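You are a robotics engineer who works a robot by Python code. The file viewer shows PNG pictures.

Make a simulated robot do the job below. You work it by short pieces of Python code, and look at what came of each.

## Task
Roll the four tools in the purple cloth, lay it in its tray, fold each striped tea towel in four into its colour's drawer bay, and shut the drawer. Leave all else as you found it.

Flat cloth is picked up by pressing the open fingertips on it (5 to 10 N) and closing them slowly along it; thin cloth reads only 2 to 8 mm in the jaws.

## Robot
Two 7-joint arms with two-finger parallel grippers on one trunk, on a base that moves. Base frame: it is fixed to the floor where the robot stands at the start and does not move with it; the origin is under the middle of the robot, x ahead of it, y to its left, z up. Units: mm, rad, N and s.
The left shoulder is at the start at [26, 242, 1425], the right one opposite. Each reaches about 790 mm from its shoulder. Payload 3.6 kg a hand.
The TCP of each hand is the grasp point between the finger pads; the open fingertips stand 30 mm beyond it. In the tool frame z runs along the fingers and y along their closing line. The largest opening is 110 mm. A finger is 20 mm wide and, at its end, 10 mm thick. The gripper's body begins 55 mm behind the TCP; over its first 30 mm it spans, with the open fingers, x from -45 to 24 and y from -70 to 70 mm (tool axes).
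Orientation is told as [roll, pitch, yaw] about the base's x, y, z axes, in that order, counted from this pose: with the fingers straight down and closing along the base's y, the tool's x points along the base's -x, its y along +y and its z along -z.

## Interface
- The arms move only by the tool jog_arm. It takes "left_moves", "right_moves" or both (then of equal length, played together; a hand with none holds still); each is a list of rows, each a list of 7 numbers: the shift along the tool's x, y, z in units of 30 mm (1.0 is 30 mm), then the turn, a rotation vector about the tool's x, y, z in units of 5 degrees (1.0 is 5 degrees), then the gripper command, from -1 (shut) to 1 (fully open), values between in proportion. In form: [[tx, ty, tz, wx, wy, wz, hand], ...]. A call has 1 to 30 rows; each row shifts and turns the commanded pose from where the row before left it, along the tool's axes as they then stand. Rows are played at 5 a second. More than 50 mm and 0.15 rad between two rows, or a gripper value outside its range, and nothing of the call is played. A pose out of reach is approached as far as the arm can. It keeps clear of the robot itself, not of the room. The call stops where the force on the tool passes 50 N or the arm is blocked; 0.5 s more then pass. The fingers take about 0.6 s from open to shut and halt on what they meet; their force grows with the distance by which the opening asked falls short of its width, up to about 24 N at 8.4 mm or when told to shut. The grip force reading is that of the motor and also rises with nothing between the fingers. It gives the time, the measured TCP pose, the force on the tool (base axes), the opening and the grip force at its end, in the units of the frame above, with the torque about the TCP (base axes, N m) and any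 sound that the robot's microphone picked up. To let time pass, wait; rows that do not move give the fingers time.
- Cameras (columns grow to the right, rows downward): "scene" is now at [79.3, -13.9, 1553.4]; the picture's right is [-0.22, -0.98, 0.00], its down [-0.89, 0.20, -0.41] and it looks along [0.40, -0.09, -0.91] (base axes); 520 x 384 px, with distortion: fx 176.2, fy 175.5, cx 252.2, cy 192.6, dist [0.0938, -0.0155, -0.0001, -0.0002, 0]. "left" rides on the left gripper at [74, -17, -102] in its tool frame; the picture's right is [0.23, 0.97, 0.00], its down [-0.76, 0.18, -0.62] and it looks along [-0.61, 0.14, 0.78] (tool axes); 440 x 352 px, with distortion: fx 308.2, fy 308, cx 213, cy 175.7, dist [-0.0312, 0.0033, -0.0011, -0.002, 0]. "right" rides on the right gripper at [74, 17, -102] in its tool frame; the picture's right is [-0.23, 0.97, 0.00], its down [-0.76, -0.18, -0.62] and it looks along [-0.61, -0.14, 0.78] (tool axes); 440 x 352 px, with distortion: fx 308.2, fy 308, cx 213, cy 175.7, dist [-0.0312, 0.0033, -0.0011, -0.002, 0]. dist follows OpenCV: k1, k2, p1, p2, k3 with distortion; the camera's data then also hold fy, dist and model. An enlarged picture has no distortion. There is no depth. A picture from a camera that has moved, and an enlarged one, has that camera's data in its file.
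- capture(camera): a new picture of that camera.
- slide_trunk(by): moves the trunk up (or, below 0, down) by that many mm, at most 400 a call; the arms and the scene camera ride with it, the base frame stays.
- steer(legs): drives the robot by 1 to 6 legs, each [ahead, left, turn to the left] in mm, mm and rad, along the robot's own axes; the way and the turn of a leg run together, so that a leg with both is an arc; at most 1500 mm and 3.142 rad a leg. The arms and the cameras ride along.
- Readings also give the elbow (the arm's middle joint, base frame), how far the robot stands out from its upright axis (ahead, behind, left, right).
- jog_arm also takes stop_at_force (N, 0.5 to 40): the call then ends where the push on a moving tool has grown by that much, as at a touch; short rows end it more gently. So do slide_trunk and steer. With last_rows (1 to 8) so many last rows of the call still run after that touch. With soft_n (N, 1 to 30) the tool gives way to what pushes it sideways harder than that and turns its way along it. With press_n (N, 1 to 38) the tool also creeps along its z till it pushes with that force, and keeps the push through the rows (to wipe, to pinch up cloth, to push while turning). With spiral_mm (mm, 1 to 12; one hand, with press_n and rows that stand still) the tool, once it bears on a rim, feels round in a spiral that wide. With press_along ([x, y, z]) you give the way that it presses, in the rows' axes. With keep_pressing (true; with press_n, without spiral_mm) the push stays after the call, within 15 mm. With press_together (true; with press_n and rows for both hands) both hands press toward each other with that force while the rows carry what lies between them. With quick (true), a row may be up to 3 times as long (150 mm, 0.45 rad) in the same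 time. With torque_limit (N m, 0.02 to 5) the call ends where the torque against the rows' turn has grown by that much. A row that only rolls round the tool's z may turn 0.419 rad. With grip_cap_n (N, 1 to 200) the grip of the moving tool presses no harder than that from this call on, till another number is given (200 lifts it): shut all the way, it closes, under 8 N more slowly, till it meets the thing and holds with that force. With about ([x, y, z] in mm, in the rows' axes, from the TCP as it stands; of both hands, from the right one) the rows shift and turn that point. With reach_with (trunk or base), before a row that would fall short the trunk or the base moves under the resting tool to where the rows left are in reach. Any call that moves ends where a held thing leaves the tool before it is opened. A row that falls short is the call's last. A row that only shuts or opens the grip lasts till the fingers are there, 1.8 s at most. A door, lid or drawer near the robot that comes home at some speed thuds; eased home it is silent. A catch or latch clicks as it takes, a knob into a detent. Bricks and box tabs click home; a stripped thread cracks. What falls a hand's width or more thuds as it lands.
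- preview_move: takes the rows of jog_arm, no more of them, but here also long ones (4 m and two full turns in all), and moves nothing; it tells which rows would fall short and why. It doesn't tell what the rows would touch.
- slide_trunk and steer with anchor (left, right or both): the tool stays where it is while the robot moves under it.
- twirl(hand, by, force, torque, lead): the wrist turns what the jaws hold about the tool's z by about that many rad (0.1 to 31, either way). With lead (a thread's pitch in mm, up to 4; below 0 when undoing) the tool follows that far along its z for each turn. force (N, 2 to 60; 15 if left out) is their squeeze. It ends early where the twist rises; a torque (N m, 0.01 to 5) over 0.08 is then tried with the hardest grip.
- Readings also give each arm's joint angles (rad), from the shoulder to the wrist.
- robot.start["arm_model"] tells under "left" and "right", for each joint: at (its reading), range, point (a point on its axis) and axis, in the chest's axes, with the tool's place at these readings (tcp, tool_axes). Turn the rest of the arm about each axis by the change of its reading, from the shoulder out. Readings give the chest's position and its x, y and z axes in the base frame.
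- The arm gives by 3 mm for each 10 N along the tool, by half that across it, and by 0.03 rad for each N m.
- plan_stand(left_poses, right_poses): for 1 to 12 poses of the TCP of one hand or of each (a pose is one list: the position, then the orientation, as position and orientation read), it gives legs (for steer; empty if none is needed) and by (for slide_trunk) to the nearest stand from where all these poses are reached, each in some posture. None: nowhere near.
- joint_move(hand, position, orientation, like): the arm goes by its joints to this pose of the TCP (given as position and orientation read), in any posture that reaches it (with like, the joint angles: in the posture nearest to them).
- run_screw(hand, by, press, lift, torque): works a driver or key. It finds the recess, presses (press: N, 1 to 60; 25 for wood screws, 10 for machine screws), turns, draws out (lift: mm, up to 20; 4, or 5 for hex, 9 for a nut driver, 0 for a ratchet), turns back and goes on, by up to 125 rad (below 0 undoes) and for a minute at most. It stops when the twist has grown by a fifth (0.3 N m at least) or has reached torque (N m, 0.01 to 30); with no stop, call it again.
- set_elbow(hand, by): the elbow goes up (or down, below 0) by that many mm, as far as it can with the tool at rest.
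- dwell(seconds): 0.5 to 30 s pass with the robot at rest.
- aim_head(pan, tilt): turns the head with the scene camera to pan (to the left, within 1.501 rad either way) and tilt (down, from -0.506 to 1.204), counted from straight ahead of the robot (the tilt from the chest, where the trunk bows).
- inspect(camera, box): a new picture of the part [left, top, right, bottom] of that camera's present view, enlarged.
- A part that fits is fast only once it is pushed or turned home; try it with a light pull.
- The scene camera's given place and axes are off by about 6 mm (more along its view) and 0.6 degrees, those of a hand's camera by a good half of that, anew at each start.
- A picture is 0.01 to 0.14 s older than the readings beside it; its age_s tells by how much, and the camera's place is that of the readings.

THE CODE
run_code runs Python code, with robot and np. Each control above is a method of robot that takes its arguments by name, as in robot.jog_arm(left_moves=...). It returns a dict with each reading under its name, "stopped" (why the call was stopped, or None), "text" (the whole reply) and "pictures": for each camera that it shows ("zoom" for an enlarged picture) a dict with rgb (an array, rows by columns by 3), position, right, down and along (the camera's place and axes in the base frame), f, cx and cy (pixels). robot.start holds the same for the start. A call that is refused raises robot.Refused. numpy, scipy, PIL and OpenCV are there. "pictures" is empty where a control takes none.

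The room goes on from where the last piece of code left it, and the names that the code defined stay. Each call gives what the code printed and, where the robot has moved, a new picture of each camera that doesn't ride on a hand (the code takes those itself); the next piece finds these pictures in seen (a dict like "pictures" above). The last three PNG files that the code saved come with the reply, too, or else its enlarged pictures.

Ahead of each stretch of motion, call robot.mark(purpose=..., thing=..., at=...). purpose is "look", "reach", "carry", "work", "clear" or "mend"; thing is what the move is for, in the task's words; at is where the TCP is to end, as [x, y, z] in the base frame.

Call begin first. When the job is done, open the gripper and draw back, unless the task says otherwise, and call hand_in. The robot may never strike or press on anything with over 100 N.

Request:
begin()

```text
The code runs in /workdir/runs/start0.
t: 0.0
left_position: [283.4, 30.3, 888.8]
left_orientation: [0.001, 0.001, 0.002]
left_ft_force: [-1.1, -0.2, -0.1]
left_torque: [0.0, -0.02, 0.03]
left_opening: 110.1
left_gripper_force: 0.1
left_joint angles: [0.058, -0.031, -0.688, 1.494, 0.599, -1.874, 1.286]
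left_elbow: [60.9, 215.1, 1117.4]
right_position: [356.1, -313.6, 928.8]
right_orientation: [0.0, 0.0, 0.0]
right_ft_force: [0.2, 0.2, 0.0]
right_torque: [0.01, 0.02, 0.02]
right_opening: 110.0
right_gripper_force: 0.1
right_joint angles: [0.089, -0.031, 0.258, 1.62, 2.393, 2.072, 2.18]
right_elbow: [75.9, -239.2, 1116.5]
trunk travel left (down, up): [-539.0, 224.0]
robot x, y, heading: [-3.8, -0.4, -0.002]
stands out: [416.0, 271.0, 305.0, 383.0]
chest position: [5.7, 0.3, 1424.7]
chest axes: [[0.9998, 0.0, -0.0175], [0.0, 1.0, 0.0001], [0.0175, -0.0001, 0.9998]]
head pan, tilt: [-0.222, 1.143]
at 0 s; pictures: scene
```

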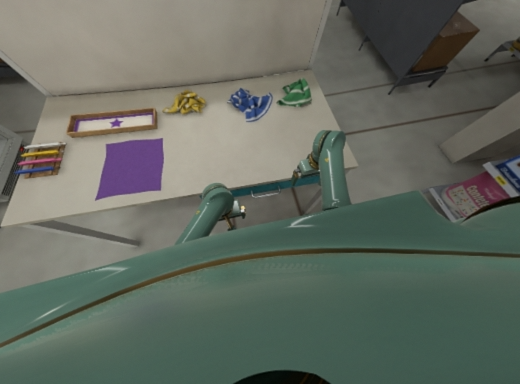

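```python
import json
print(robot.start.keys())
print(robot.start['arm_model'])
p=robot.start['pictures']['scene']
print({k:v for k,v in p.items() if k!='rgb'})
from PIL import Image
def sv(pic,name,scale=1):
    im=Image.fromarray(np.asarray(pic['rgb']).astype(np.uint8))
    if scale!=1: im=im.resize((int(im.width*scale),int(im.height*scale)),Image.LANCZOS)
    im.save(name)
z1=robot.inspect(camera='scene',box=[0,90,180,223])['pictures']['zoom']
z2=robot.inspect(camera='scene',box=[150,60,330,193])['pictures']['zoom']
z3=robot.inspect(camera='scene',box=[190,130,370,263])['pictures']['zoom']
print({k:v for k,v in z1.items() if k!='rgb'}, z1['rgb'].shape)
sv(z1,'a.png');sv(z2,'b.png');sv(z3,'c.png')
```

```text
dict_keys(['stopped', 'text', 't', 'left_position', 'left_orientation', 'left_ft_force', 'left_torque', 'left_opening', 'left_gripper_force', 'left_joint angles', 'left_elbow', 'right_position', 'right_orientation', 'right_ft_force', 'right_torque', 'right_opening', 'right_gripper_force', 'right_joint angles', 'right_elbow', 'trunk travel left (down, up)', 'robot x, y, heading', 'stands out', 'chest position', 'chest axes', 'head pan, tilt', 'pictures', 'arm_model'])
{'left': {'at': [0.05794, -0.03229, -0.68818, 1.49348, 0.59917, -1.87518, 1.28701], 'range': [[-1.15192, 2.96706], [-0.40143, 2.56563], [-2.56563, 2.56563], [0.03491, 2.51327], [-2.86234, 2.86234], [-2.86234, 2.86234], [-3.00197, 3.00197]], 'point': [[19.6, 173.8, 0.2], [19.6, 241.8, 0.2], [25.1, 238.8, -93.2], [60.3, 213.2, -309.2], [131.4, 155.2, -339.4], [282.6, 30.7, -341.7], [283.5, 30.7, -396.7]], 'axis': [[0.0, -1.0, 0.0001], [0.9983, 0.0, 0.0582], [-0.0582, 0.0323, 0.9978], [-0.6356, -0.772, -0.0121], [-0.7721, 0.6354, 0.0119], [-0.8399, -0.2425, 0.4855], [-0.0175, 0.0, 0.9998]], 'slides': [False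, False, False, False, False, False, False], 'tcp': [285.9, 30.7, -531.7], 'tool_axes': [[-0.9999, 0.0, -0.0175], [0.0, 1.0, 0.0], [0.0175, 0.0, -0.9998]]}, 'right': {'at': [0.08849, -0.03054, 0.25813, 1.61949, 2.3932, 2.07101, 2.17992], 'range': [[-1.15192, 2.96706], [-0.40143, 2.56563], [-2.56563, 2.56563], [0.03491, 2.51327], [-2.86234, 2.86234], [-2.86234, 2.86234], [-3.00197, 3.00197]], 'point': [[19.6, -173.6, 0.3], [19.6, -241.6, 0.3], [27.9, -238.7, -92.9], [75.4, -239.5, -308.1], [167.6, -262.6, -325.3], [355.3, -312.8, -300.6], [356.3, -312.8, -355.6]], 'axis': [[0.0, -1.0, 0.0001], [-0.9961, 0.0, -0.0886], [0.0886, 0.0305, -0.9956], [-0.2516, -0.9664, -0.052], [0.9583, -0.2563, 0.1263], [0.7188, 0.4957, -0.4876], [0.0176, 0.0001, -0.9998]], 'slides': [False, False, False, False, False, False, False], 'tcp': [358.7, -312.8, -490.6], 'tool_axes': [[-0.9999, -0.0002, -0.0176], [-0.0002, 1.0, 0.0001], [0.0176, 0.0001, -0.9998]]}}
{'position': array([  79.3,  -13.9, 1553.4]), 'right': array([-0.2201, -0.9755,  0.    ]), 'down': array([-0.8878,  0.2004, -0.4143]), 'along': array([ 0.4042, -0.0912, -0.9101]), 'f': 176.2, 'cx': 252.2, 'cy': 192.6, 'fy': 175.5, 'dist': array([ 0.0938, -0.0155, -0.0001, -0.0002,  0.    ]), 'model': 'radial', 'age_s': 0.037}
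{'position': array([  79.3,  -13.9, 1553.4]), 'right': array([-0.2201, -0.9755,  0.    ]), 'down': array([-0.8878,  0.2004, -0.4143]), 'along': array([ 0.4042, -0.0912, -0.9101]), 'f': 526.5, 'cx': 701.7, 'cy': 295.5, 'age_s': 0.037} (385, 520, 3)
at 0 s; pictures: a.png, b.png, c.png
```

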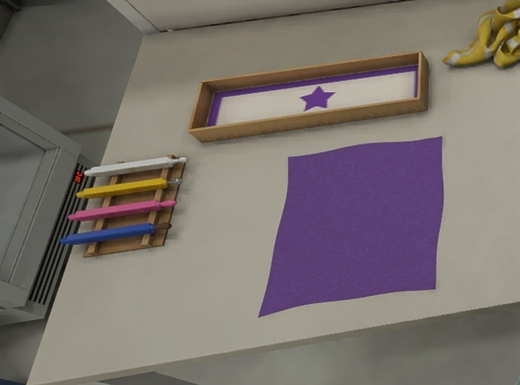

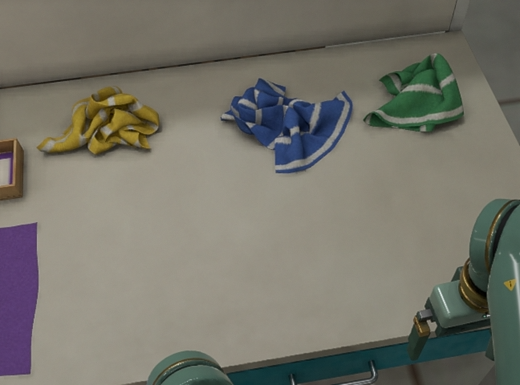

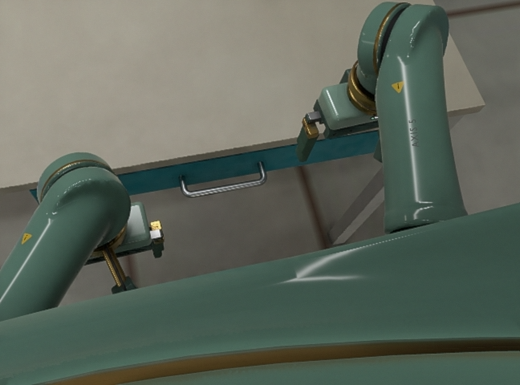

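```python
z1=robot.inspect(camera='scene',box=[155,80,215,124])['pictures']['zoom']
z2=robot.inspect(camera='scene',box=[220,70,320,144])['pictures']['zoom']
l=robot.capture(camera='left')['pictures']['left']
r=robot.capture(camera='right')['pictures']['right']
sv(z1,'a.png',1.5);sv(z2,'b.png',1.5)
Image.fromarray(np.hstack([l['rgb'],r['rgb']])).resize((1320,528)).save('c.png')
print({k:v for k,v in l.items() if k!='rgb'})
print({k:v for k,v in r.items() if k!='rgb'})
```

```text
{'position': array([209.3,  11.6, 991.5]), 'right': array([-2.280e-01,  9.736e-01,  2.000e-04]), 'down': array([0.7614, 0.1781, 0.6234]), 'along': array([ 0.6069,  0.1423, -0.7819]), 'f': 308.2, 'cx': 213.0, 'cy': 175.7, 'fy': 308.0, 'dist': array([-0.0312,  0.0033, -0.0011, -0.002 ,  0.    ]), 'model': 'radial', 'age_s': 0.042}
{'position': array([ 283.1, -297.2, 1029.6]), 'right': array([2.282e-01, 9.736e-01, 1.000e-04]), 'down': array([ 0.7612, -0.1784,  0.6235]), 'along': array([ 0.607 , -0.1422, -0.7818]), 'f': 308.2, 'cx': 213.0, 'cy': 175.7, 'fy': 308.0, 'dist': array([-0.0312,  0.0033, -0.0011, -0.002 ,  0.    ]), 'model': 'radial', 'age_s': 0.032}
at 0 s; pictures: a.png, b.png, c.png
```

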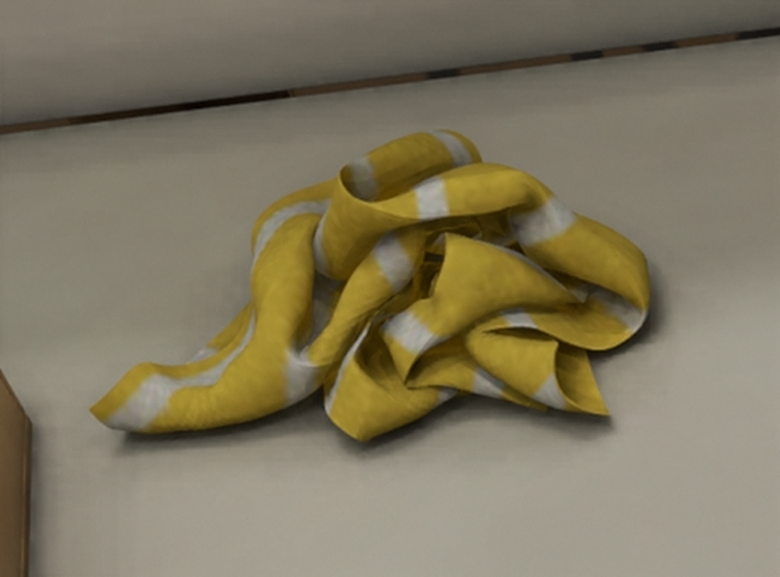

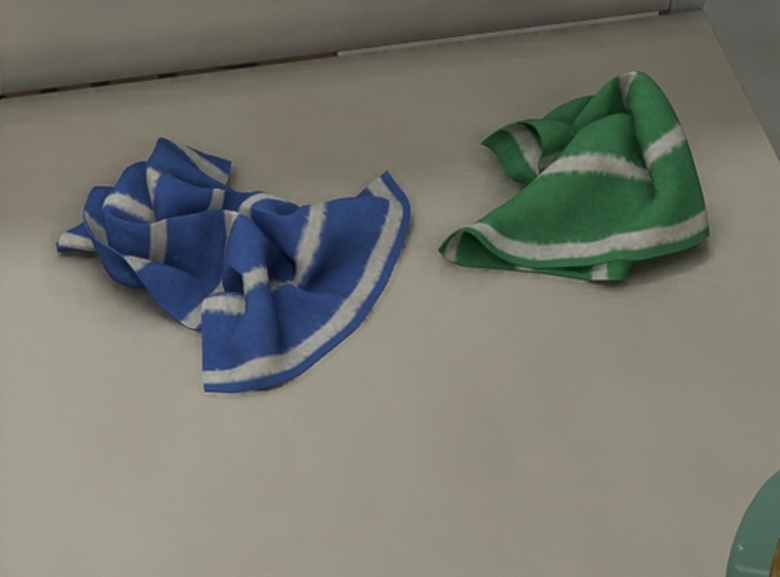

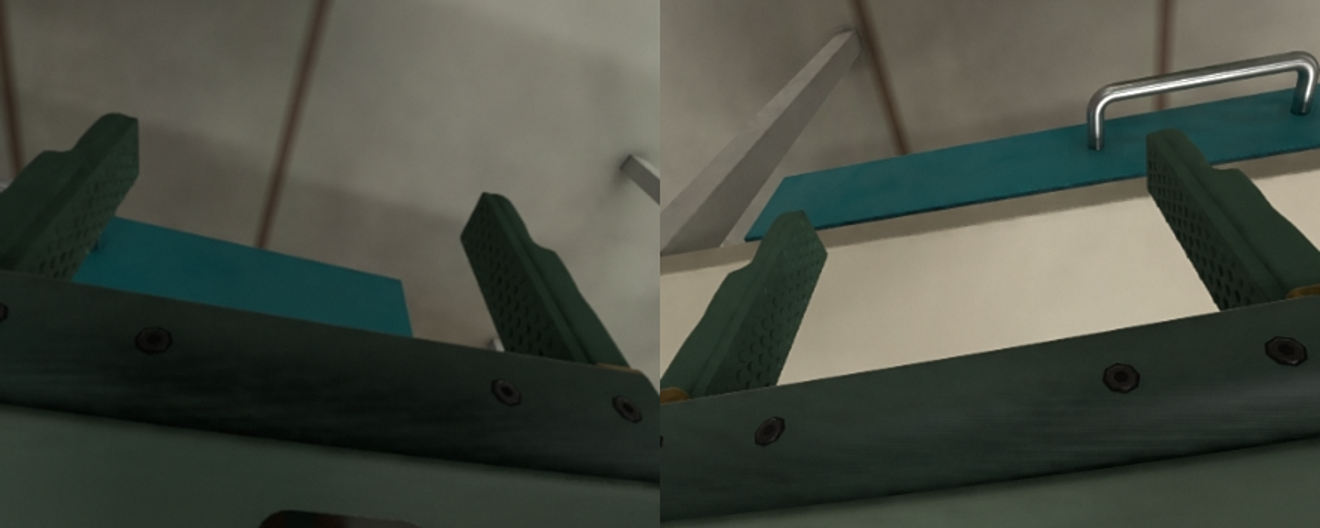

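```python
import cv2
from scipy.spatial.transform import Rotation as Rot
np.set_printoptions(precision=1,suppress=True,linewidth=160)
def ray(p,u,v):
    fy=p.get('fy',p['f'])
    if 'dist' in p and p['dist'] is not None:
        K=np.array([[p['f'],0,p['cx']],[0,fy,p['cy']],[0,0,1.]])
        x,y=cv2.undistortPointsIter(np.array([[[u,v]]],float),K,np.array(p['dist'],float),None,None,(3,100,1e-9))[0,0]
    else:
        x=(u-p['cx'])/p['f'];y=(v-p['cy'])/fy
    d=np.array(p['right'])*x+np.array(p['down'])*y+np.array(p['along'])
    return np.array(p['position'],float),d/np.linalg.norm(d)
def onz(p,u,v,z):
    o,d=ray(p,u,v);return o+d*(z-o[2])/d[2]
def proj(p,P):
    P=np.atleast_2d(np.array(P,float))-np.array(p['position'])
    X=P@np.array(p['right']);Y=P@np.array(p['down']);Z=P@np.array(p['along'])
    x=X/Z;y=Y/Z
    if 'dist' in p and p['dist'] is not None:
        k1,k2,p1,p2,k3=p['dist'];r2=x*x+y*y;c=1+k1*r2+k2*r2**2+k3*r2**3
        x,y=x*c+2*p1*x*y+p2*(r2+2*x*x),y*c+p1*(r2+2*y*y)+2*p2*x*y
    return np.stack([x*p['f']+p['cx'],y*p.get('fy',p['f'])+p['cy']],1)
def tri(*obs):
    A=np.zeros((3,3));b=np.zeros(3);R=[]
    for p,u,v in obs:
        o,d=ray(p,u,v);M=np.eye(3)-np.outer(d,d);A+=M;b+=M@o;R.append((o,M))
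    X=np.linalg.solve(A,b)
    return X,[round(float(np.linalg.norm(M@(X-o))),1) for o,M in R]
def zoom(cam,box): return robot.inspect(camera=cam,box=[int(b) for b in box])['pictures']['zoom']
def cap(cam): return robot.capture(camera=cam)['pictures'][cam]
zs=zoom('scene',[240,160,330,226])
sv(zs,'a.png',2)
zr=zoom('right',[0,0,440,220]); sv(zr,'b.png',2); print(zr['rgb'].shape)
zl=zoom('left',[0,60,440,280]); sv(zl,'c.png',2)
```

```text
(351, 440, 3)
at 0 s; pictures: a.png, b.png, c.png
```

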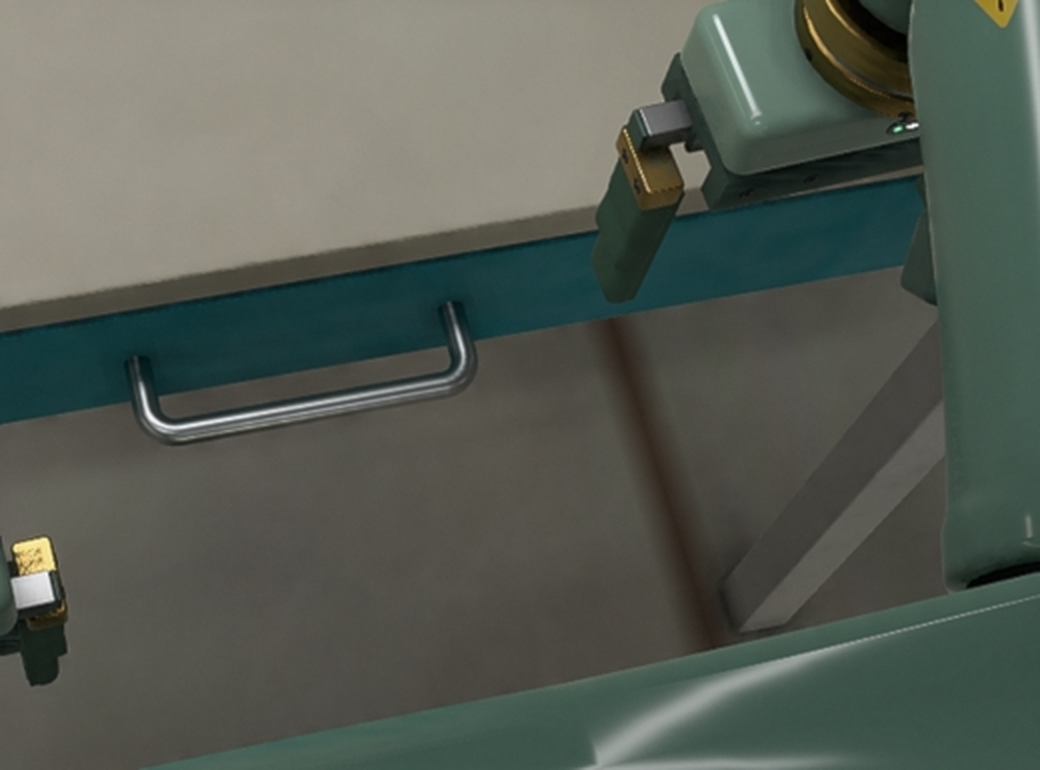

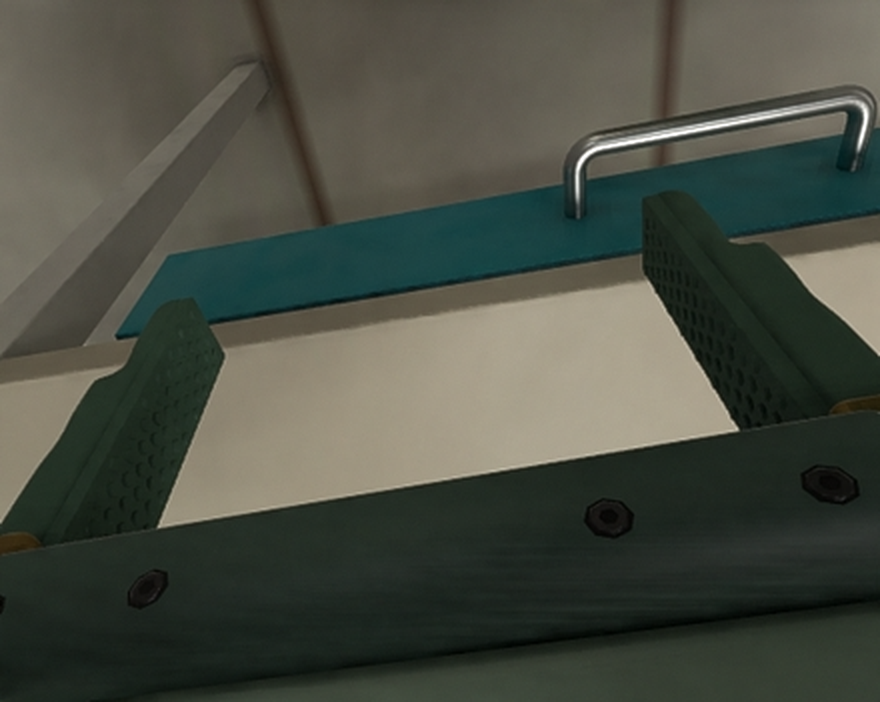

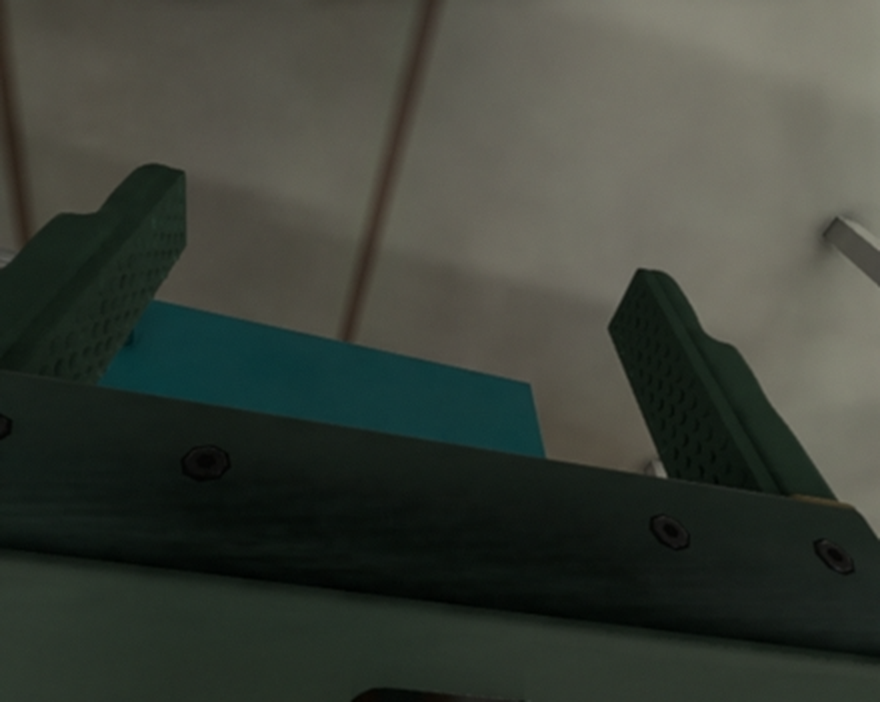

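```python
print('foot R',tri((zs,452/2,305/2),(zr,576/2,214/2)))
print('foot L',tri((zs,137/2,360/2),(zr,850/2,166/2)))
print('bend R',tri((zs,461/2,378/2),(zr,582/2,148/2)))
print('bend L',tri((zs,160/2,430/2),(zr,860/2,100/2)))
print('leg foot',tri((zs,745/2,630/2),(zr,252/2,62/2)))
# table edge: intersect planes
def plane(p,a,b):
    o,d1=ray(p,*a);_,d2=ray(p,*b);n=np.cross(d1,d2);n/=np.linalg.norm(n);return n,n@o
n,c=plane(zs,(0,306/2),(600/2,205/2))
for uv in [(0,383/2),(260/2,341/2),(620/2,286/2),(870/2,245/2)]:
    o,d=ray(zr,*uv);t=(c-n@o)/(n@d);print(o+t*d)
S0=cap('scene')
for z in [780,800,820]:
    print(z,[onz(S0,u,v,z) for u,v in [(0,227),(358,166),(312,69),(47,96)]])
```

```text
foot R (array([ 455.5, -244.7,  701.8]), [7.4, 7.4])
foot L (array([459. , -96.8, 705.6]), [6.8, 6.8])
bend R (array([ 416.6, -238.4,  706. ]), [8.0, 8.0])
bend L (array([422.4, -99.7, 707.7]), [6.6, 6.6])
leg foot (array([ 425.1, -564.5,   88. ]), [16.1, 16.1])
[ 503.9 -690.7  667.1]
[ 508.2 -472.1  673.8]
[ 504.9 -220.1  697.7]
[509.7 -72.  698.4]
780 [array([496.7, 927.7, 780. ]), array([ 449.5, -640.9,  780. ]), array([1217.9, -677.8,  780. ]), array([1269.2,  911.6,  780. ])]
800 [array([485.9, 903.3, 800. ]), array([ 439.9, -624.7,  800. ]), array([1188.4, -660.6,  800. ]), array([1238.4,  887.7,  800. ])]
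820 [array([475.1, 879. , 820. ]), array([ 430.3, -608.5,  820. ]), array([1159. , -643.4,  820. ]), array([1207.6,  863.8,  820. ])]
at 0 s; pictures: none, as the robot has not moved
```

```python
za=zoom('scene',[5,132,77,185]); sv(za,'a.png',2)
zb=zoom('scene',[60,95,170,205]); sv(zb,'b.png',2); print(zb['rgb'].shape)
zc=zoom('scene',[60,85,165,150]); sv(zc,'c.png',2)
```

```text
(385, 520, 3)
at 0 s; pictures: a.png, b.png, c.png
```

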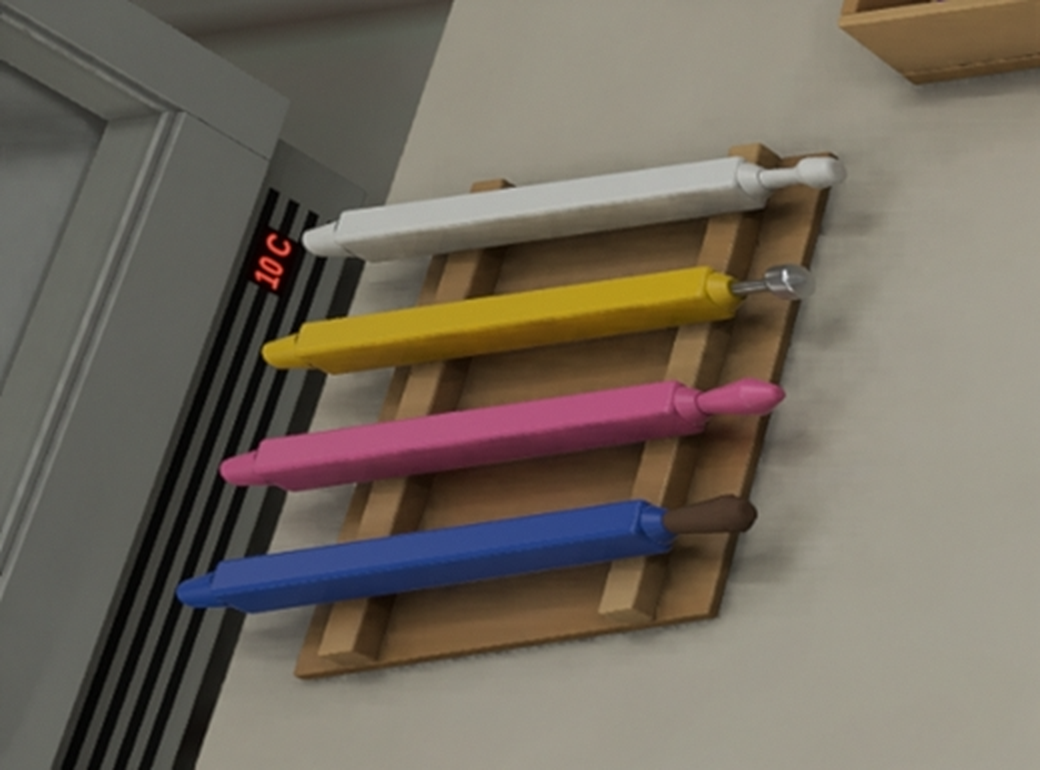

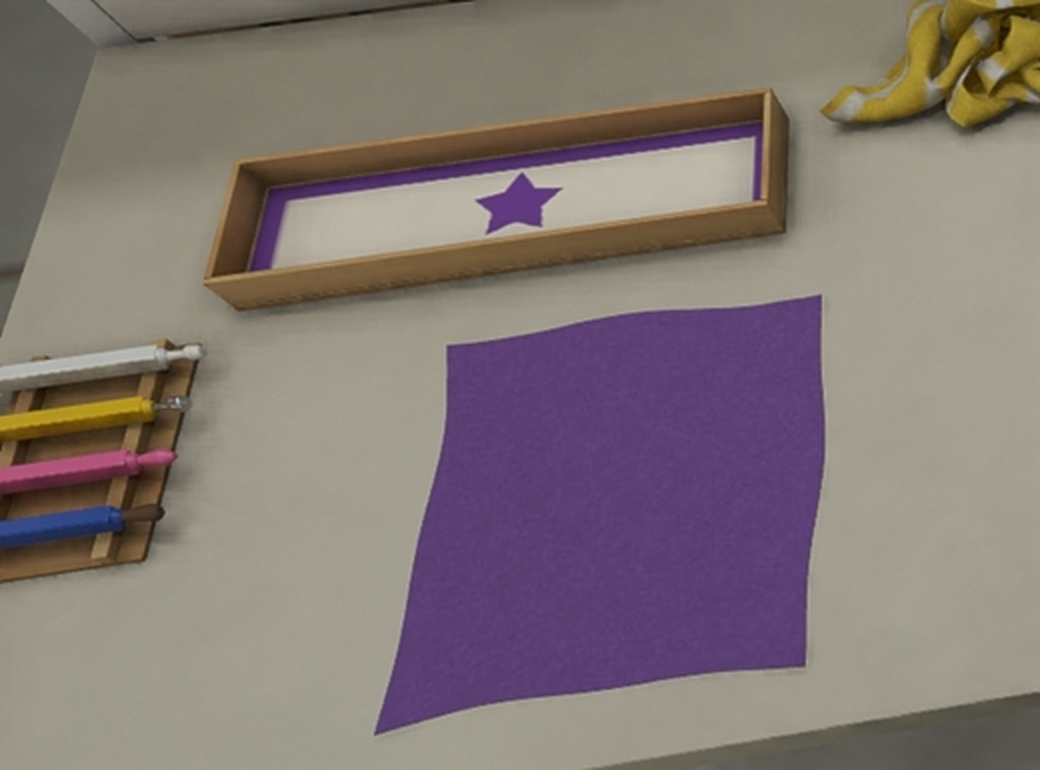

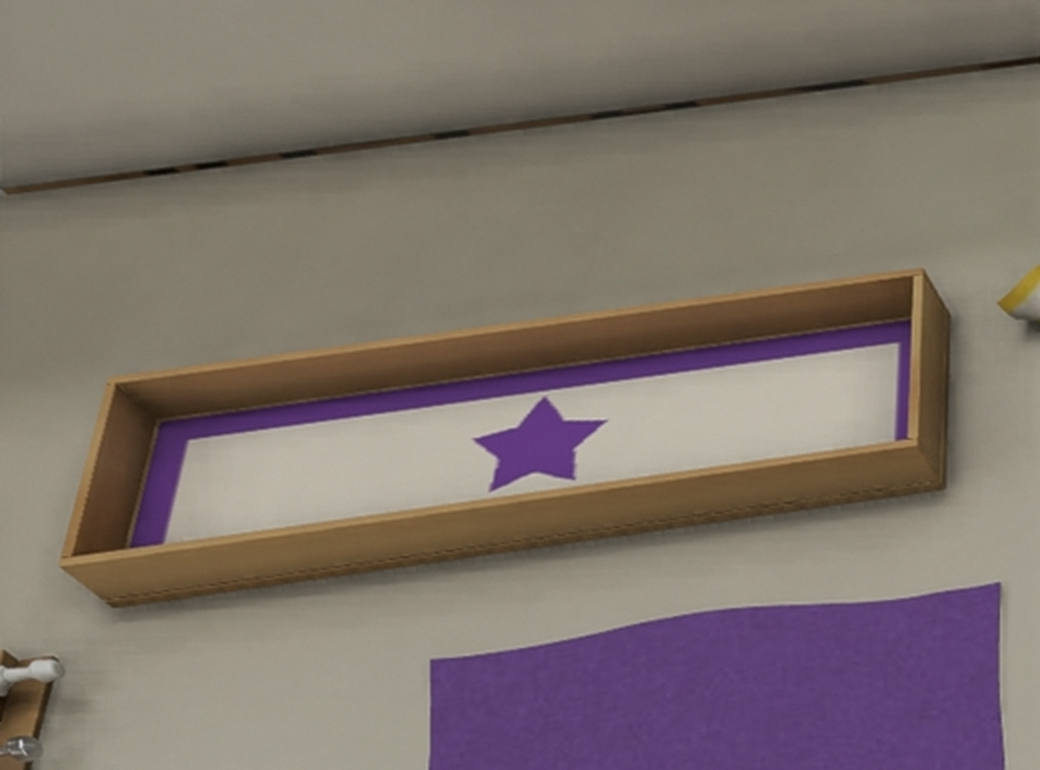

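```python
for z in [750,780]:
    print('z',z)
    print('cloth',[onz(zb,u/2,v/2,z) for u,v in [(447,346),(822,295),(805,665),(375,734)]])
    print('tray',[onz(zb,u/2,v/2,z) for u,v in [(240,309),(786,232)]],[onz(zb,u/2,v/2,z+40) for u,v in [(205,281),(770,204),(772,90),(240,162)]])
    print('rack',[onz(za,u/2,v/2,z) for u,v in [(297,677),(718,616),(835,154)]])
    for n,a,b in [('white',(303,240),(845,170)),('yellow',(263,353),(812,280)),('pink',(221,470),(785,395)),('blue',(178,593),(757,513))]:
        print(n,onz(za,a[0]/2,a[1]/2,z+30),onz(za,b[0]/2,b[1]/2,z+30))
    print('towels',[onz(S0,u,v,z+15) for u,v in [(186,102),(250,104),(295,94)]])
    print('table',[onz(S0,u,v,z) for u,v in [(0,227),(358,166),(312,69),(47,96)]])
```

```text
z 750
cloth [array([891.6, 610.3, 750. ]), array([878.9, 322.3, 750. ]), array([547.3, 340.7, 750. ]), array([558.6, 625.9, 750. ])]
tray [array([966.4, 774.7, 750. ]), array([952.8, 349.7, 750. ])] [array([957., 766., 790.]), array([941.7, 343.7, 790. ]), array([1069.8,  341.5,  790. ]), array([1081.5,  759.8,  790. ])]
rack [array([743.5, 936. , 750. ]), array([737.6, 803.3, 750. ]), array([936.4, 798.8, 750. ])]
white [905.4 942.5 780. ] [896.1 763.8 780. ]
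yellow [857.1 943.8 780. ] [848.3 766.7 780. ]
pink [809.3 945.3 780. ] [799.7 767.2 780. ]
blue [761.  946.4 780. ] [752.  767.7 780. ]
towels [array([1119.1,  169.1,  765. ]), array([1024.1, -213.2,  765. ]), array([1042.4, -509.5,  765. ])]
table [array([512.9, 964.2, 750. ]), array([ 463.8, -665.2,  750. ]), array([1262. , -703.5,  750. ]), array([1315.3,  947.6,  750. ])]
z 780
cloth [array([861.3, 587. , 780. ]), array([849. , 309.7, 780. ]), array([529.8, 327.5, 780. ]), array([540.7, 602.1, 780. ])]
tray [array([933.3, 745.2, 780. ]), array([920.1, 336.2, 780. ])] [array([922.5, 735.3, 820. ]), array([907.8, 329.6, 820. ]), array([1030.9,  327.5,  820. ]), array([1042.1,  729.4,  820. ])]
rack [array([718.7, 900.6, 780. ]), array([713. , 772.7, 780. ]), array([904.4, 768.5, 780. ])]
white [873.3 905.4 810. ] [864.4 733.7 810. ]
yellow [827.  906.7 810. ] [818.5 736.4 810. ]
pink [781.  908.1 810. ] [771.8 736.9 810. ]
blue [734.6 909.1 810. ] [725.9 737.4 810. ]
towels [array([1079.6,  162.1,  795. ]), array([ 988.1, -205.6,  795. ]), array([1005.7, -490.7,  795. ])]
table [array([496.7, 927.7, 780. ]), array([ 449.5, -640.9,  780. ]), array([1217.9, -677.8,  780. ]), array([1269.2,  911.6,  780. ])]
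at 0 s; pictures: none, as the robot has not moved
```

```python
h=np.pi/2
r=robot.plan_stand(left_poses=[[900,855,795,0,0,-h],[750,855,795,0,0,-h],[560,560,785,0,0,-h],[880,520,790,0,0,-h],[1010,555,800,0,0,-h],[1010,555,900,0,0,-h]],
   right_poses=[[560,400,785,0,0,h],[880,400,790,0,0,h]])
print(r['text'])
r=robot.plan_stand(left_poses=[[900,855,795,0,0,-h],[750,855,795,0,0,-h],[620,480,785,0,0,-h],[1010,555,800,0,0,-h],[1010,555,900,0,0,-h],[860,480,790,0.7,0,-h],[860,480,790,-0.7,0,-h],[620,480,790,0.7,0,-h],[620,480,790,-0.7,0,-h]])
print(r['text'])
help(robot.plan_stand)
print([m for m in dir(robot) if not m.startswith('_')])
```

```text
legs: None
by: None
legs: [[375.0, 375.0, 0.0], [0.0, 0.0, -1.047]]
by: -200.0
Help on function call in module __main__:

call(**given)

['Refused', 'start']
at 0 s; pictures: scene
```

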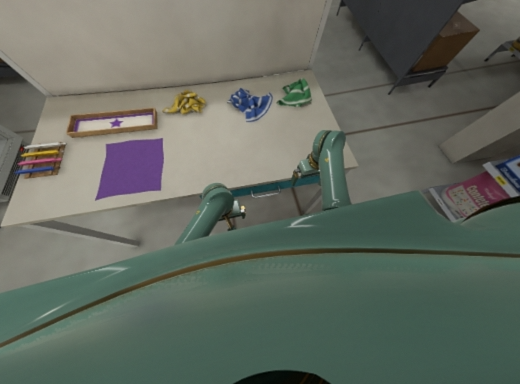

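```python
print([onz(S0,u,v,0) for u,v in [(0,290),(100,272),(200,248),(140,245),(0,215),(15,195),(22,140)]])
AM=robot.start['arm_model']
def fk(side,q,full=False):
    m=AM[side];R=np.eye(3);t=np.zeros(3);pts=[];axs=[]
    for i in range(7):
        a=np.array(m['axis'][i]);a=a/np.linalg.norm(a);p=np.array(m['point'][i])
        pts.append(R@p+t);axs.append(R@a)
        Ri=Rot.from_rotvec(a*(q[i]-m['at'][i])).as_matrix()
        t=R@(p-Ri@p)+t;R=R@Ri
    P=R@np.array(m['tcp'])+t;T=R@np.array(m['tool_axes']).T
    return (P,T,np.array(pts),np.array(axs)) if full else (P,T)
R0=np.diag([-1.,1,-1])
def ori2R(o): return Rot.from_euler('xyz',o).as_matrix()@R0
def R2ori(R): return Rot.from_matrix(R@R0).as_euler('xyz')
def ik(side,P,T,q0,it=60,margin=0.04):
    rg=np.array(AM[side]['range']);lo=rg[:,0]+margin;hi=rg[:,1]-margin;q=np.clip(np.array(q0,float),lo,hi)
    for k in range(it):
        p,t,pts,ax=fk(side,q,True)
        e=np.r_[(P-p)/300,Rot.from_matrix(T@t.T).as_rotvec()]
        if np.linalg.norm(e)<1e-3:break
        J=np.vstack([np.cross(ax,p-pts).T/300,ax.T])
        dq=J.T@np.linalg.solve(J@J.T+0.003*np.eye(6),e)
        free=~(((q<=lo+1e-6)&(dq<0))|((q>=hi-1e-6)&(dq>0)))
        J=J*free;dq=J.T@np.linalg.solve(J@J.T+0.003*np.eye(6),e)
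        s=min(1,0.4/max(1e-9,np.abs(dq).max()));q=np.clip(q+s*dq,lo,hi)
    return q,np.linalg.norm(e[:3])*300,np.linalg.norm(e[3:])
st=robot.start
C=np.array(st['chest axes']).T;cp=np.array(st['chest position'])
for s in ['left','right']:
    P,T=fk(s,st[s+'_joint angles']);print(C@P+cp,R2ori(C@T))
for x in [500,600,700,800,900]:
    rows=[[-(x-283.4)/30,(242-30)/30,(888.8-790)/30,0,0,0,1]]
    print(x,robot.preview_move(left_moves=rows)['text'])
zz=zoom('scene',[0,170,200,318]);sv(zz,'a.png',1.5)
```

```text
[array([ 421.4, 1730.7,    0. ]), array([ 374. , 1106.1,    0. ]), array([367.4, 367.9,   0. ]), array([508. , 836.9,   0. ]), array([1028.4, 1908.7,    0. ]), array([1201.3, 1851.2,    0. ]), array([1841.6, 1948.1,    0. ])]
[282.5  31.6 888. ] [ 0. -0. -0.]
[ 356.  -312.1  928.2] [ 0. -0. -0.]
500 left hand would fall short: row 1 (row 1: the arm is stretched; short by 69.0 mm and 0.0 rad; the last pose is in reach with the trunk moved by -150.0 mm; with reach_with the robot looks for a place from which the rows are in reach)
600 left hand would fall short: row 1 (row 1: the arm is stretched; short by 167.0 mm and 0.0 rad; the last pose is in reach with the trunk moved by -250.0 mm; with reach_with the robot looks for a place from which the rows are in reach)
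700 left hand would fall short: row 1 (row 1: the arm is stretched; short by 263.0 mm and 0.0 rad; the last pose is in reach with the trunk moved by -450.0 mm; with reach_with the robot looks for a place from which the rows are in reach)
800 left hand would fall short: row 1 (row 1: the arm is stretched; short by 358.0 mm and 0.0 rad; no clear posture reaches the last pose from here; it does with the base 200.0 mm ahead and 0.0 to the left and the trunk moved by -300.0; with reach_with the robot looks for a place from which the rows are in reach)
900 left hand would fall short: row 1 (row 1: the arm is stretched; short by 456.0 mm and 0.0 rad; no clear posture reaches the last pose from here; it does with the base 300.0 mm ahead and 0.0 to the left and the trunk moved by -300.0; with reach_with the robot looks for a place from which the rows are in reach)
at 0 s; pictures: scene, a.png
```

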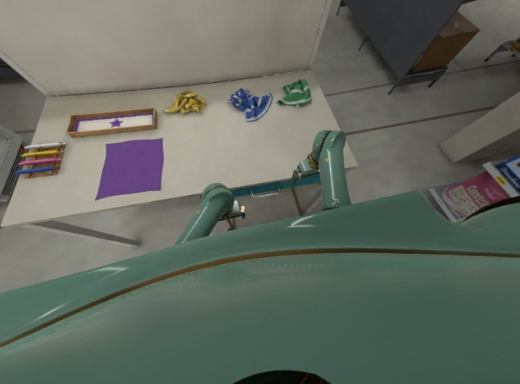

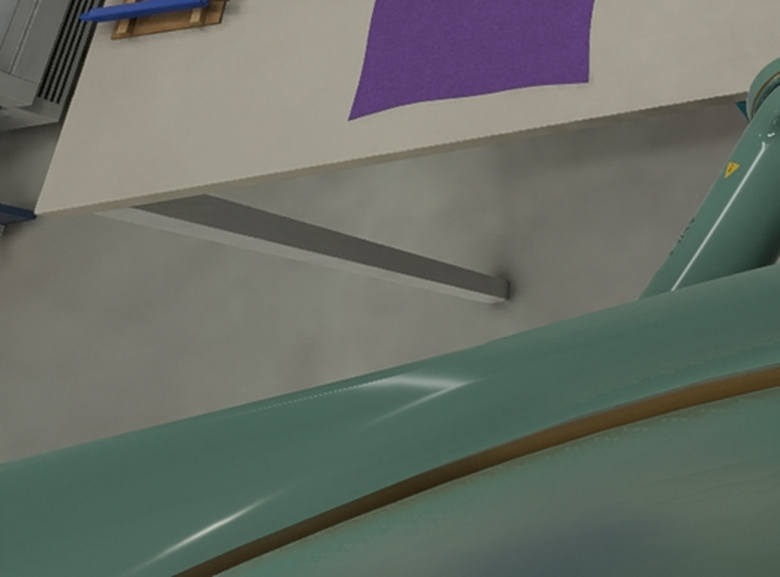

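```python
robot.mark(purpose='look',thing='the way to the tools and the purple cloth',at=[283,30,889])
r=robot.aim_head(pan=0.6,tilt=0.95)
print(r['text'])
S1=cap('scene');sv(S1,'a.png',2)
```

```text
t: 1.6
left_position: [283.4, 30.3, 888.8]
left_orientation: [0.001, 0.001, 0.002]
left_ft_force: [0.7, 0.6, 0.0]
left_torque: [0.03, 0.04, -0.01]
left_opening: 110.1
left_gripper_force: 0.1
left_joint angles: [0.058, -0.031, -0.688, 1.494, 0.599, -1.874, 1.286]
left_elbow: [60.9, 215.1, 1117.4]
right_position: [356.1, -313.6, 928.8]
right_orientation: [0.0, 0.0, 0.0]
right_ft_force: [-0.8, 0.0, -0.5]
right_torque: [-0.01, 0.0, 0.0]
right_opening: 110.0
right_gripper_force: 0.1
right_joint angles: [0.089, -0.031, 0.258, 1.62, 2.393, 2.072, 2.18]
right_elbow: [75.9, -239.2, 1116.5]
trunk travel left (down, up): [-539.0, 224.0]
robot x, y, heading: [-3.8, -0.4, -0.002]
stands out: [416.0, 271.0, 305.0, 383.0]
chest position: [5.7, 0.3, 1424.7]
chest axes: [[0.9998, 0.0, -0.0175], [0.0, 1.0, 0.0001], [0.0175, -0.0001, 0.9998]]
head pan, tilt: [0.599, 0.948]
at 2 s; pictures: scene, a.png
```

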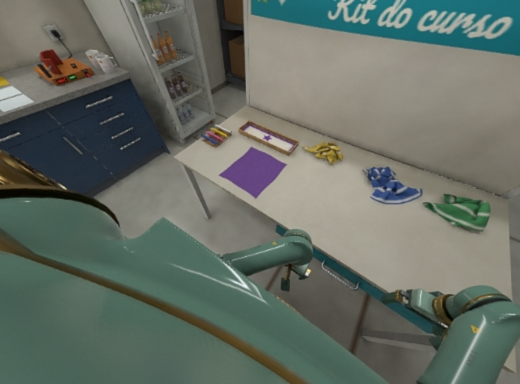

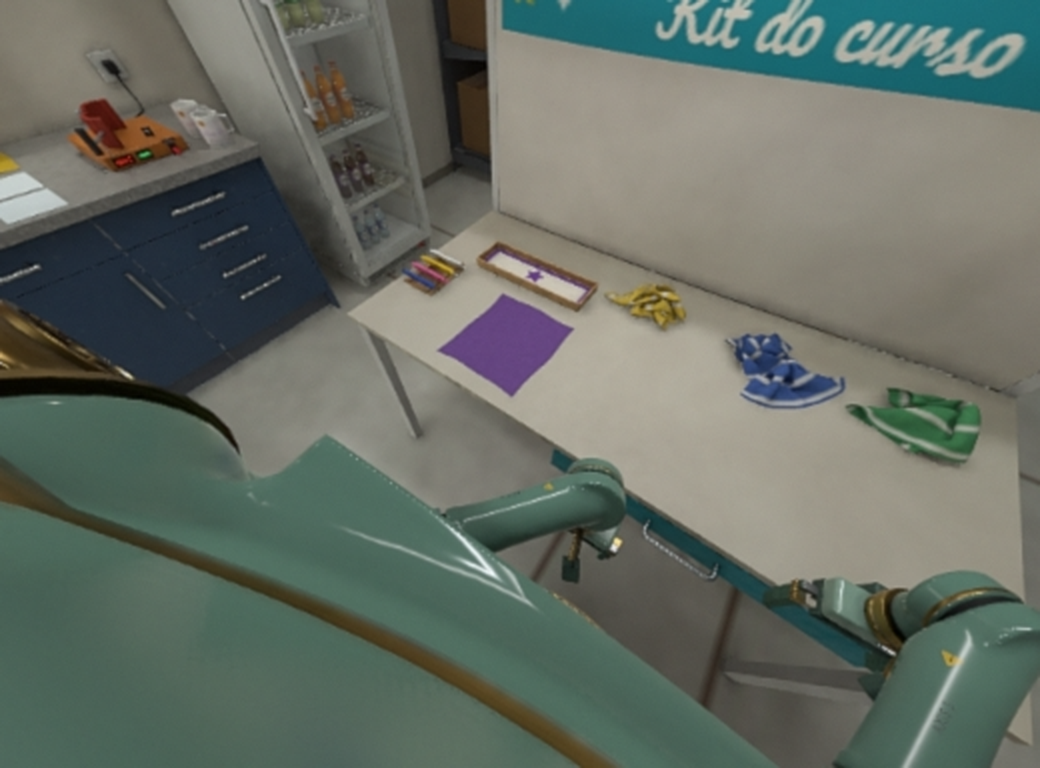

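```python
zS1=zoom('scene',[190,105,310,205])
robot.mark(purpose='reach',thing='the four tools',at=[283,30,889])
r=robot.slide_trunk(by=-300,anchor='both')
print(r['text'])
```

```text
t: 2.5
left_position: [283.6, 30.0, 889.1]
left_orientation: [-0.001, 0.001, 0.002]
left_ft_force: [1.0, -0.1, -0.9]
left_torque: [-0.01, 0.02, -0.02]
left_opening: 110.1
left_gripper_force: 0.0
left_joint angles: [0.04, -0.045, -0.667, 1.567, 0.621, -1.965, 1.311]
left_elbow: [58.1, 210.0, 1097.0]
left hand out of reach, approached as far as the arm can: row 1
right_position: [356.3, -313.8, 928.9]
right_orientation: [0.0, 0.0, 0.0]
right_ft_force: [-0.1, 0.1, 0.2]
right_torque: [-0.05, -0.02, -0.01]
right_opening: 110.0
right_gripper_force: 0.0
right_joint angles: [0.084, -0.003, 0.229, 1.684, 2.365, 2.169, 2.152]
right_elbow: [76.8, -244.3, 1095.5]
trunk travel left (down, up): [-521.0, 242.0]
robot x, y, heading: [-3.8, -0.4, -0.002]
stands out: [416.0, 271.0, 304.0, 383.0]
chest position: [8.6, -1.1, 1407.8]
chest axes: [[0.9998, 0.0, -0.0219], [0.0, 1.0, 0.0001], [0.0219, -0.0001, 0.9998]]
head pan, tilt: [0.599, 0.948]
at 3 s; pictures: scene, 029_zoom.png
```

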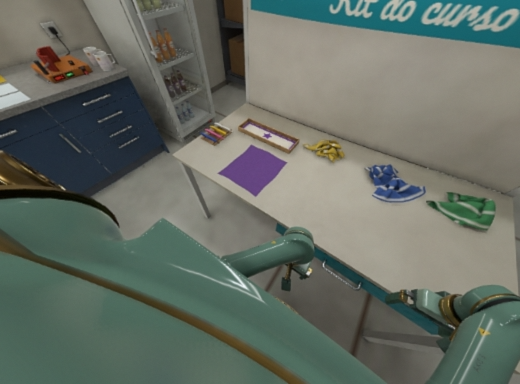

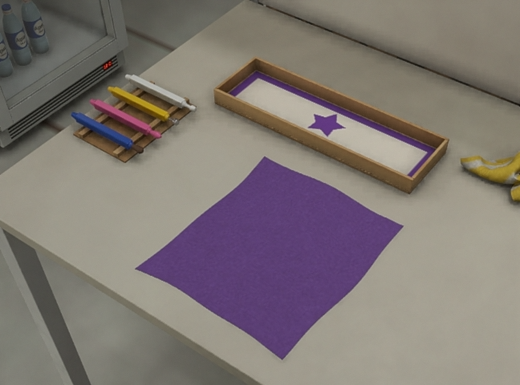

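```python
from scipy.spatial.transform import Slerp
ST=r
def upd(r):
    global ST
    if 'left_position' in r: ST=r
    return r
def pose(side): return np.array(ST[side+'_position'],float),ori2R(ST[side+'_orientation'])
GR={'left':110.,'right':110.}
def asR(o):
    o=np.array(o,float);return o if o.shape==(3,3) else ori2R(o)
def Rw(yaw=0,tilt=0,taz=0):
    # yaw (deg) about vertical; then fingers lean by tilt (deg) so that the tips point toward azimuth taz (deg)
    ax=np.array([np.sin(np.radians(taz)),-np.cos(np.radians(taz)),0])
    return Rot.from_rotvec(ax*np.radians(tilt)).as_matrix()@Rot.from_euler('z',yaw,degrees=True).as_matrix()@R0
def torows(P,R,poses):
    rows=[]
    for p,Rm,g in poses:
        t=R.T@(p-P)/30;w=Rot.from_matrix(R.T@Rm).as_rotvec()/np.radians(5)
        rows.append([*map(float,t),*map(float,w),float(np.clip(g/55-1,-1,1))]);P,R=p,Rm
    return rows
def plan(L=None,R=None,step=40,astep=0.13,n=None,smooth=True):
    W={}
    for s,w in (('left',L),('right',R)):
        if w is None: continue
        P,Rm=pose(s);cur=[(P,Rm,GR[s])]
        for x in w:
            x=list(x)+[None]*(3-len(x))
            cur.append((cur[-1][0] if x[0] is None else np.array(x[0],float),cur[-1][1] if x[1] is None else asR(x[1]),cur[-1][2] if x[2] is None else float(x[2])))
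        W[s]=cur
    m=len(next(iter(W.values())))-1;ns=[]
    for i in range(m):
        sp=step[i] if isinstance(step,(list,tuple)) else step
        k=1
        for c in W.values():
            k=max(k,int(np.ceil(np.linalg.norm(c[i+1][0]-c[i][0])/sp-1e-6)),int(np.ceil(Rot.from_matrix(c[i][1].T@c[i+1][1]).magnitude()/astep-1e-6)))
        if n is not None and n[i]: k=max(k,n[i])
        ns.append(k)
    out={}
    for s,c in W.items():
        ps=[]
        for i in range(m):
            rv=Rot.from_matrix(c[i][1].T@c[i+1][1]).as_rotvec()
            for j in range(1,ns[i]+1):
                a=j/ns[i];ps.append((c[i][0]*(1-a)+c[i+1][0]*a,c[i][1]@Rot.from_rotvec(rv*a).as_matrix(),c[i][2]*(1-a)+c[i+1][2]*a))
        if smooth and len(ps)>2:
            A=np.array([c[0][0]]+[p[0] for p in ps]);B=A.copy();B[1:-1]=0.2*A[:-2]+0.6*A[1:-1]+0.2*A[2:]
            ps=[(B[i+1],p[1],p[2]) for i,p in enumerate(ps)]
        out[s]=ps
    return out
def rowsof(pl): return {s+'_moves':torows(*pose(s),ps) for s,ps in pl.items()}
def prev(pl):
    rw=rowsof(pl);N=len(next(iter(rw.values())))
    if N>30:
        idx=np.unique(np.round(np.linspace(0,N-1,30)).astype(int));rw=rowsof({s:[ps[i] for i in idx] for s,ps in pl.items()})
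    return N,robot.preview_move(**rw)['text']
def brief(r):
    for s in ('left','right'):
        print(s,np.array(r[s+'_position']),np.degrees(r[s+'_orientation']),'F',np.array(r[s+'_ft_force']),'open',r[s+'_opening'],'gf',r[s+'_gripper_force'],'elb',np.array(r[s+'_elbow']),'q',[round(x,2) for x in r[s+'_joint angles']])
    known=('t:','left_','right_','trunk travel','robot x','stands out','chest ','head pan')
    ex=[l for l in r['text'].split('\n') if not l.startswith(known)]
    print('t',r['t'],'stopped',r['stopped'],ex,'chest',r['chest position'])
def run(pl,quiet=False,**kw):
    rw=rowsof(pl);N=len(next(iter(rw.values())));k=int(np.ceil(N/30));per=int(np.ceil(N/k))
    for i in range(0,N,per):
        r=upd(robot.jog_arm(**{a:b[i:i+per] for a,b in rw.items()},**kw))
        for s,ps in pl.items(): GR[s]=ps[min(i+per,N)-1][2]
        if r['stopped']: break
    if not quiet: brief(r)
    return r
def mark(p,t,at): robot.mark(purpose=p,thing=t,at=[float(round(x)) for x in at])
for y in (0,-120):
    pl=plan(R=[((330,y,800),Rw(0)),((30,y,800),Rw(0))],step=[200,20],smooth=False)
    print(y,[p[0][0] for p in pl['right']],prev(pl))
print(prev(plan(L=[((350,290,900),Rw(-90))],R=[((350,-290,900),Rw(90))])))
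```

```text
0 [np.float64(343.15), np.float64(330.0), np.float64(310.0), np.float64(290.0), np.float64(270.0), np.float64(250.00000000000003), np.float64(230.00000000000003), np.float64(210.0), np.float64(190.0), np.float64(170.0), np.float64(150.0), np.float64(130.0), np.float64(110.00000000000001), np.float64(89.99999999999999), np.float64(70.0), np.float64(50.0), np.float64(30.0)] (17, "right hand would fall short: row 2, 3, 4, 5, 6, 7, 8, 9, 10, 11, 12, 13, 14, 15, 16, 17 (row 2: the arm would meet the robot's body; short by 113.0 mm and 0.0 rad; no clear posture reaches the last pose from here; it does with the base 200.0 mm ahead and 0.0 to the left; with reach_with the robot looks for a place from which the rows are in reach)")
-120 [np.float64(343.15), np.float64(330.0), np.float64(310.0), np.float64(290.0), np.float64(270.0), np.float64(250.00000000000003), np.float64(230.00000000000003), np.float64(210.0), np.float64(190.0), np.float64(170.0), np.float64(150.0), np.float64(130.0), np.float64(110.00000000000001), np.float64(89.99999999999999), np.float64(70.0), np.float64(50.0), np.float64(30.0)] (17, "right hand would fall short: row 2, 3, 4, 5, 6, 7, 8, 9, 10, 11, 12, 13, 14, 15, 16, 17 (row 2: the arm would meet the robot's body; short by 7.0 mm and 0.0 rad; no clear posture reaches the last pose from here; it does with the base 71.0 mm ahead and 71.0 to the left; with reach_with the robot looks for a place from which the rows are in reach)")
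(13, 'every row is in reach')
at 3 s; pictures: scene
```

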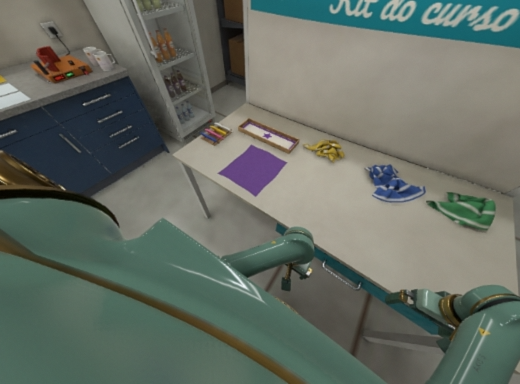

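```python
for x in (280,240,200,160,120):
    pl=plan(L=[((300,150,800),Rw(90)),((x,0,780),Rw(90))],step=[40,40],smooth=False)
    print(x,prev(pl)[1][:170])
for P in ([1010,555,800],[1100,170,785],[900,855,795],[1200,170,785]):
    print(P,robot.plan_stand(left_poses=[P+[0,0,-h]])['text'].replace('\n',' '))
```

```text
280 every row is in reach
240 every row is in reach
200 every row is in reach
160 left hand would fall short: row 19 (row 19: the arm would meet the robot's body; short by 22.0 mm and 0.0 rad; no clear posture reaches the last pose from here; it does w
120 left hand would fall short: row 18, 19 (row 18: the arm would meet the robot's body; short by 27.0 mm and 0.0 rad; no clear posture reaches the last pose from here; it do
[1010, 555, 800] legs: [[375.0, 300.0, 0.0], [0.0, 0.0, -1.047]] by: -200.0
[1100, 170, 785] legs: [[300.0, 150.0, 0.0], [0.0, 0.0, -1.047]] by: -300.0
[900, 855, 795] legs: [[375.0, 525.0, 0.0], [0.0, 0.0, -0.262]] by: -200.0
[1200, 170, 785] legs: None by: None
at 3 s; pictures: scene
```

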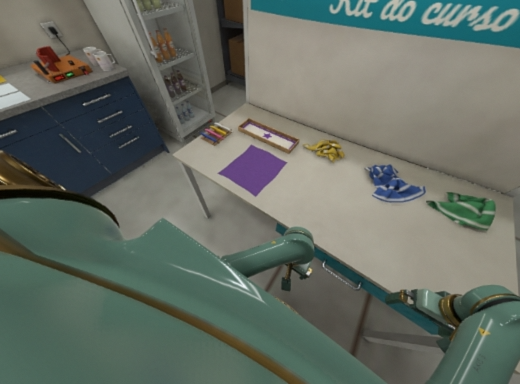

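```python
mark('reach','the four tools',[390,300,910])
r=run(plan(L=[((390,300,910),Rw(-90),90)],R=[((380,-290,910),Rw(90),60)]))
r=upd(robot.slide_trunk(by=-280,anchor='both'));print(r['text'])
```

```text
left [389.3 299.7 909.2] [  0.2  -0.1 -90.1] F [-0.4 -0.4  0.1] open 90.0 gf 0.1 elb [ 129.8  410.1 1163.8] q [0.33, 0.63, -0.66, 1.51, 1.21, -1.7, -0.58]
right [ 380.3 -289.2  908. ] [ 0.2 -0.1 90. ] F [ 0.6  0.3 -0.3] open 60.1 gf 0.1 elb [  92.8 -270.5 1103.1] q [0.14, 0.08, 0.06, 1.54, 2.52, 2.05, 0.81]
t 5.8 stopped None ["left joints allow a turn about the tool's z of: [2.443, -4.189]", "right joints allow a turn about the tool's z of: [0.873, -4.014]"] chest [8.8, -1.3, 1407.8]
t: 9.3
left_position: [389.0, 299.7, 911.2]
left_orientation: [0.006, -0.001, -1.573]
left_ft_force: [-0.1, -0.5, 0.5]
left_torque: [-0.02, -0.04, -0.01]
left_opening: 90.0
left_gripper_force: 0.0
left_joint angles: [0.628, 0.983, -0.639, 2.128, 1.897, -2.236, 0.054]
left_elbow: [177.0, 491.3, 1049.7]
right_position: [381.9, -289.5, 910.1]
right_orientation: [0.004, -0.001, 1.569]
right_ft_force: [-0.6, -0.7, -0.1]
right_torque: [0.0, 0.0, -0.01]
right_opening: 60.1
right_gripper_force: 0.1
right_joint angles: [0.424, 0.71, -0.318, 2.159, 2.726, 2.868, 0.958]
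right_elbow: [162.7, -438.9, 981.5]
right hand out of reach, approached as far as the arm can: row 1
trunk travel left (down, up): [-321.0, 442.0]
robot x, y, heading: [-3.8, -0.4, -0.002]
stands out: [449.0, 271.0, 569.0, 515.0]
chest position: [48.0, -0.1, 1207.4]
chest axes: [[0.9915, 0.0, -0.1302], [0.0, 1.0, 0.0], [0.1302, 0.0, 0.9915]]
head pan, tilt: [0.599, 0.948]
at 9 s; pictures: scene
```

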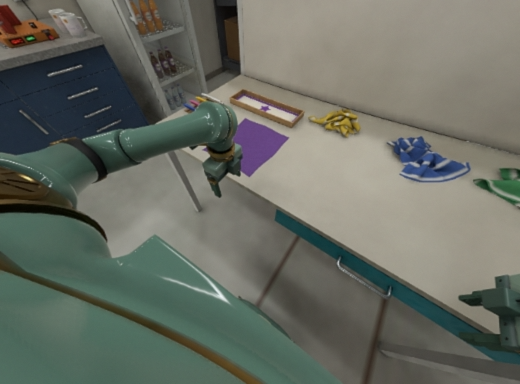

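```python
S2=cap('scene');zS2=zoom('scene',[200,85,310,185])
for z in (760,680):
  for x in (240,200,170,140,110,80,50):
    Rm=Rw(0,75,-90)
    pl=plan(L=[((350,200,z+40),Rw(-45,40,-90),20),((330,0,z),Rm,20),((x,0,z),Rm,20)],smooth=False)
    t=prev(pl)[1];print(z,x,t[:150])
    if 'short' in t:break
```

```text
760 240 every row is in reach
760 200 every row is in reach
760 170 every row is in reach
760 140 every row is in reach
760 110 left hand would fall short: row 23 (row 23: the arm would meet the robot's body; short by 7.0 mm and 0.0 rad; no clear posture reaches the last pose f
680 240 every row is in reach
680 200 every row is in reach
680 170 every row is in reach
680 140 left hand would fall short: row 22 (row 22: the arm would meet the robot's body; short by 21.0 mm and 0.0 rad; the last pose is in reach with the trun
at 9 s; pictures: scene, 050_zoom.png
```

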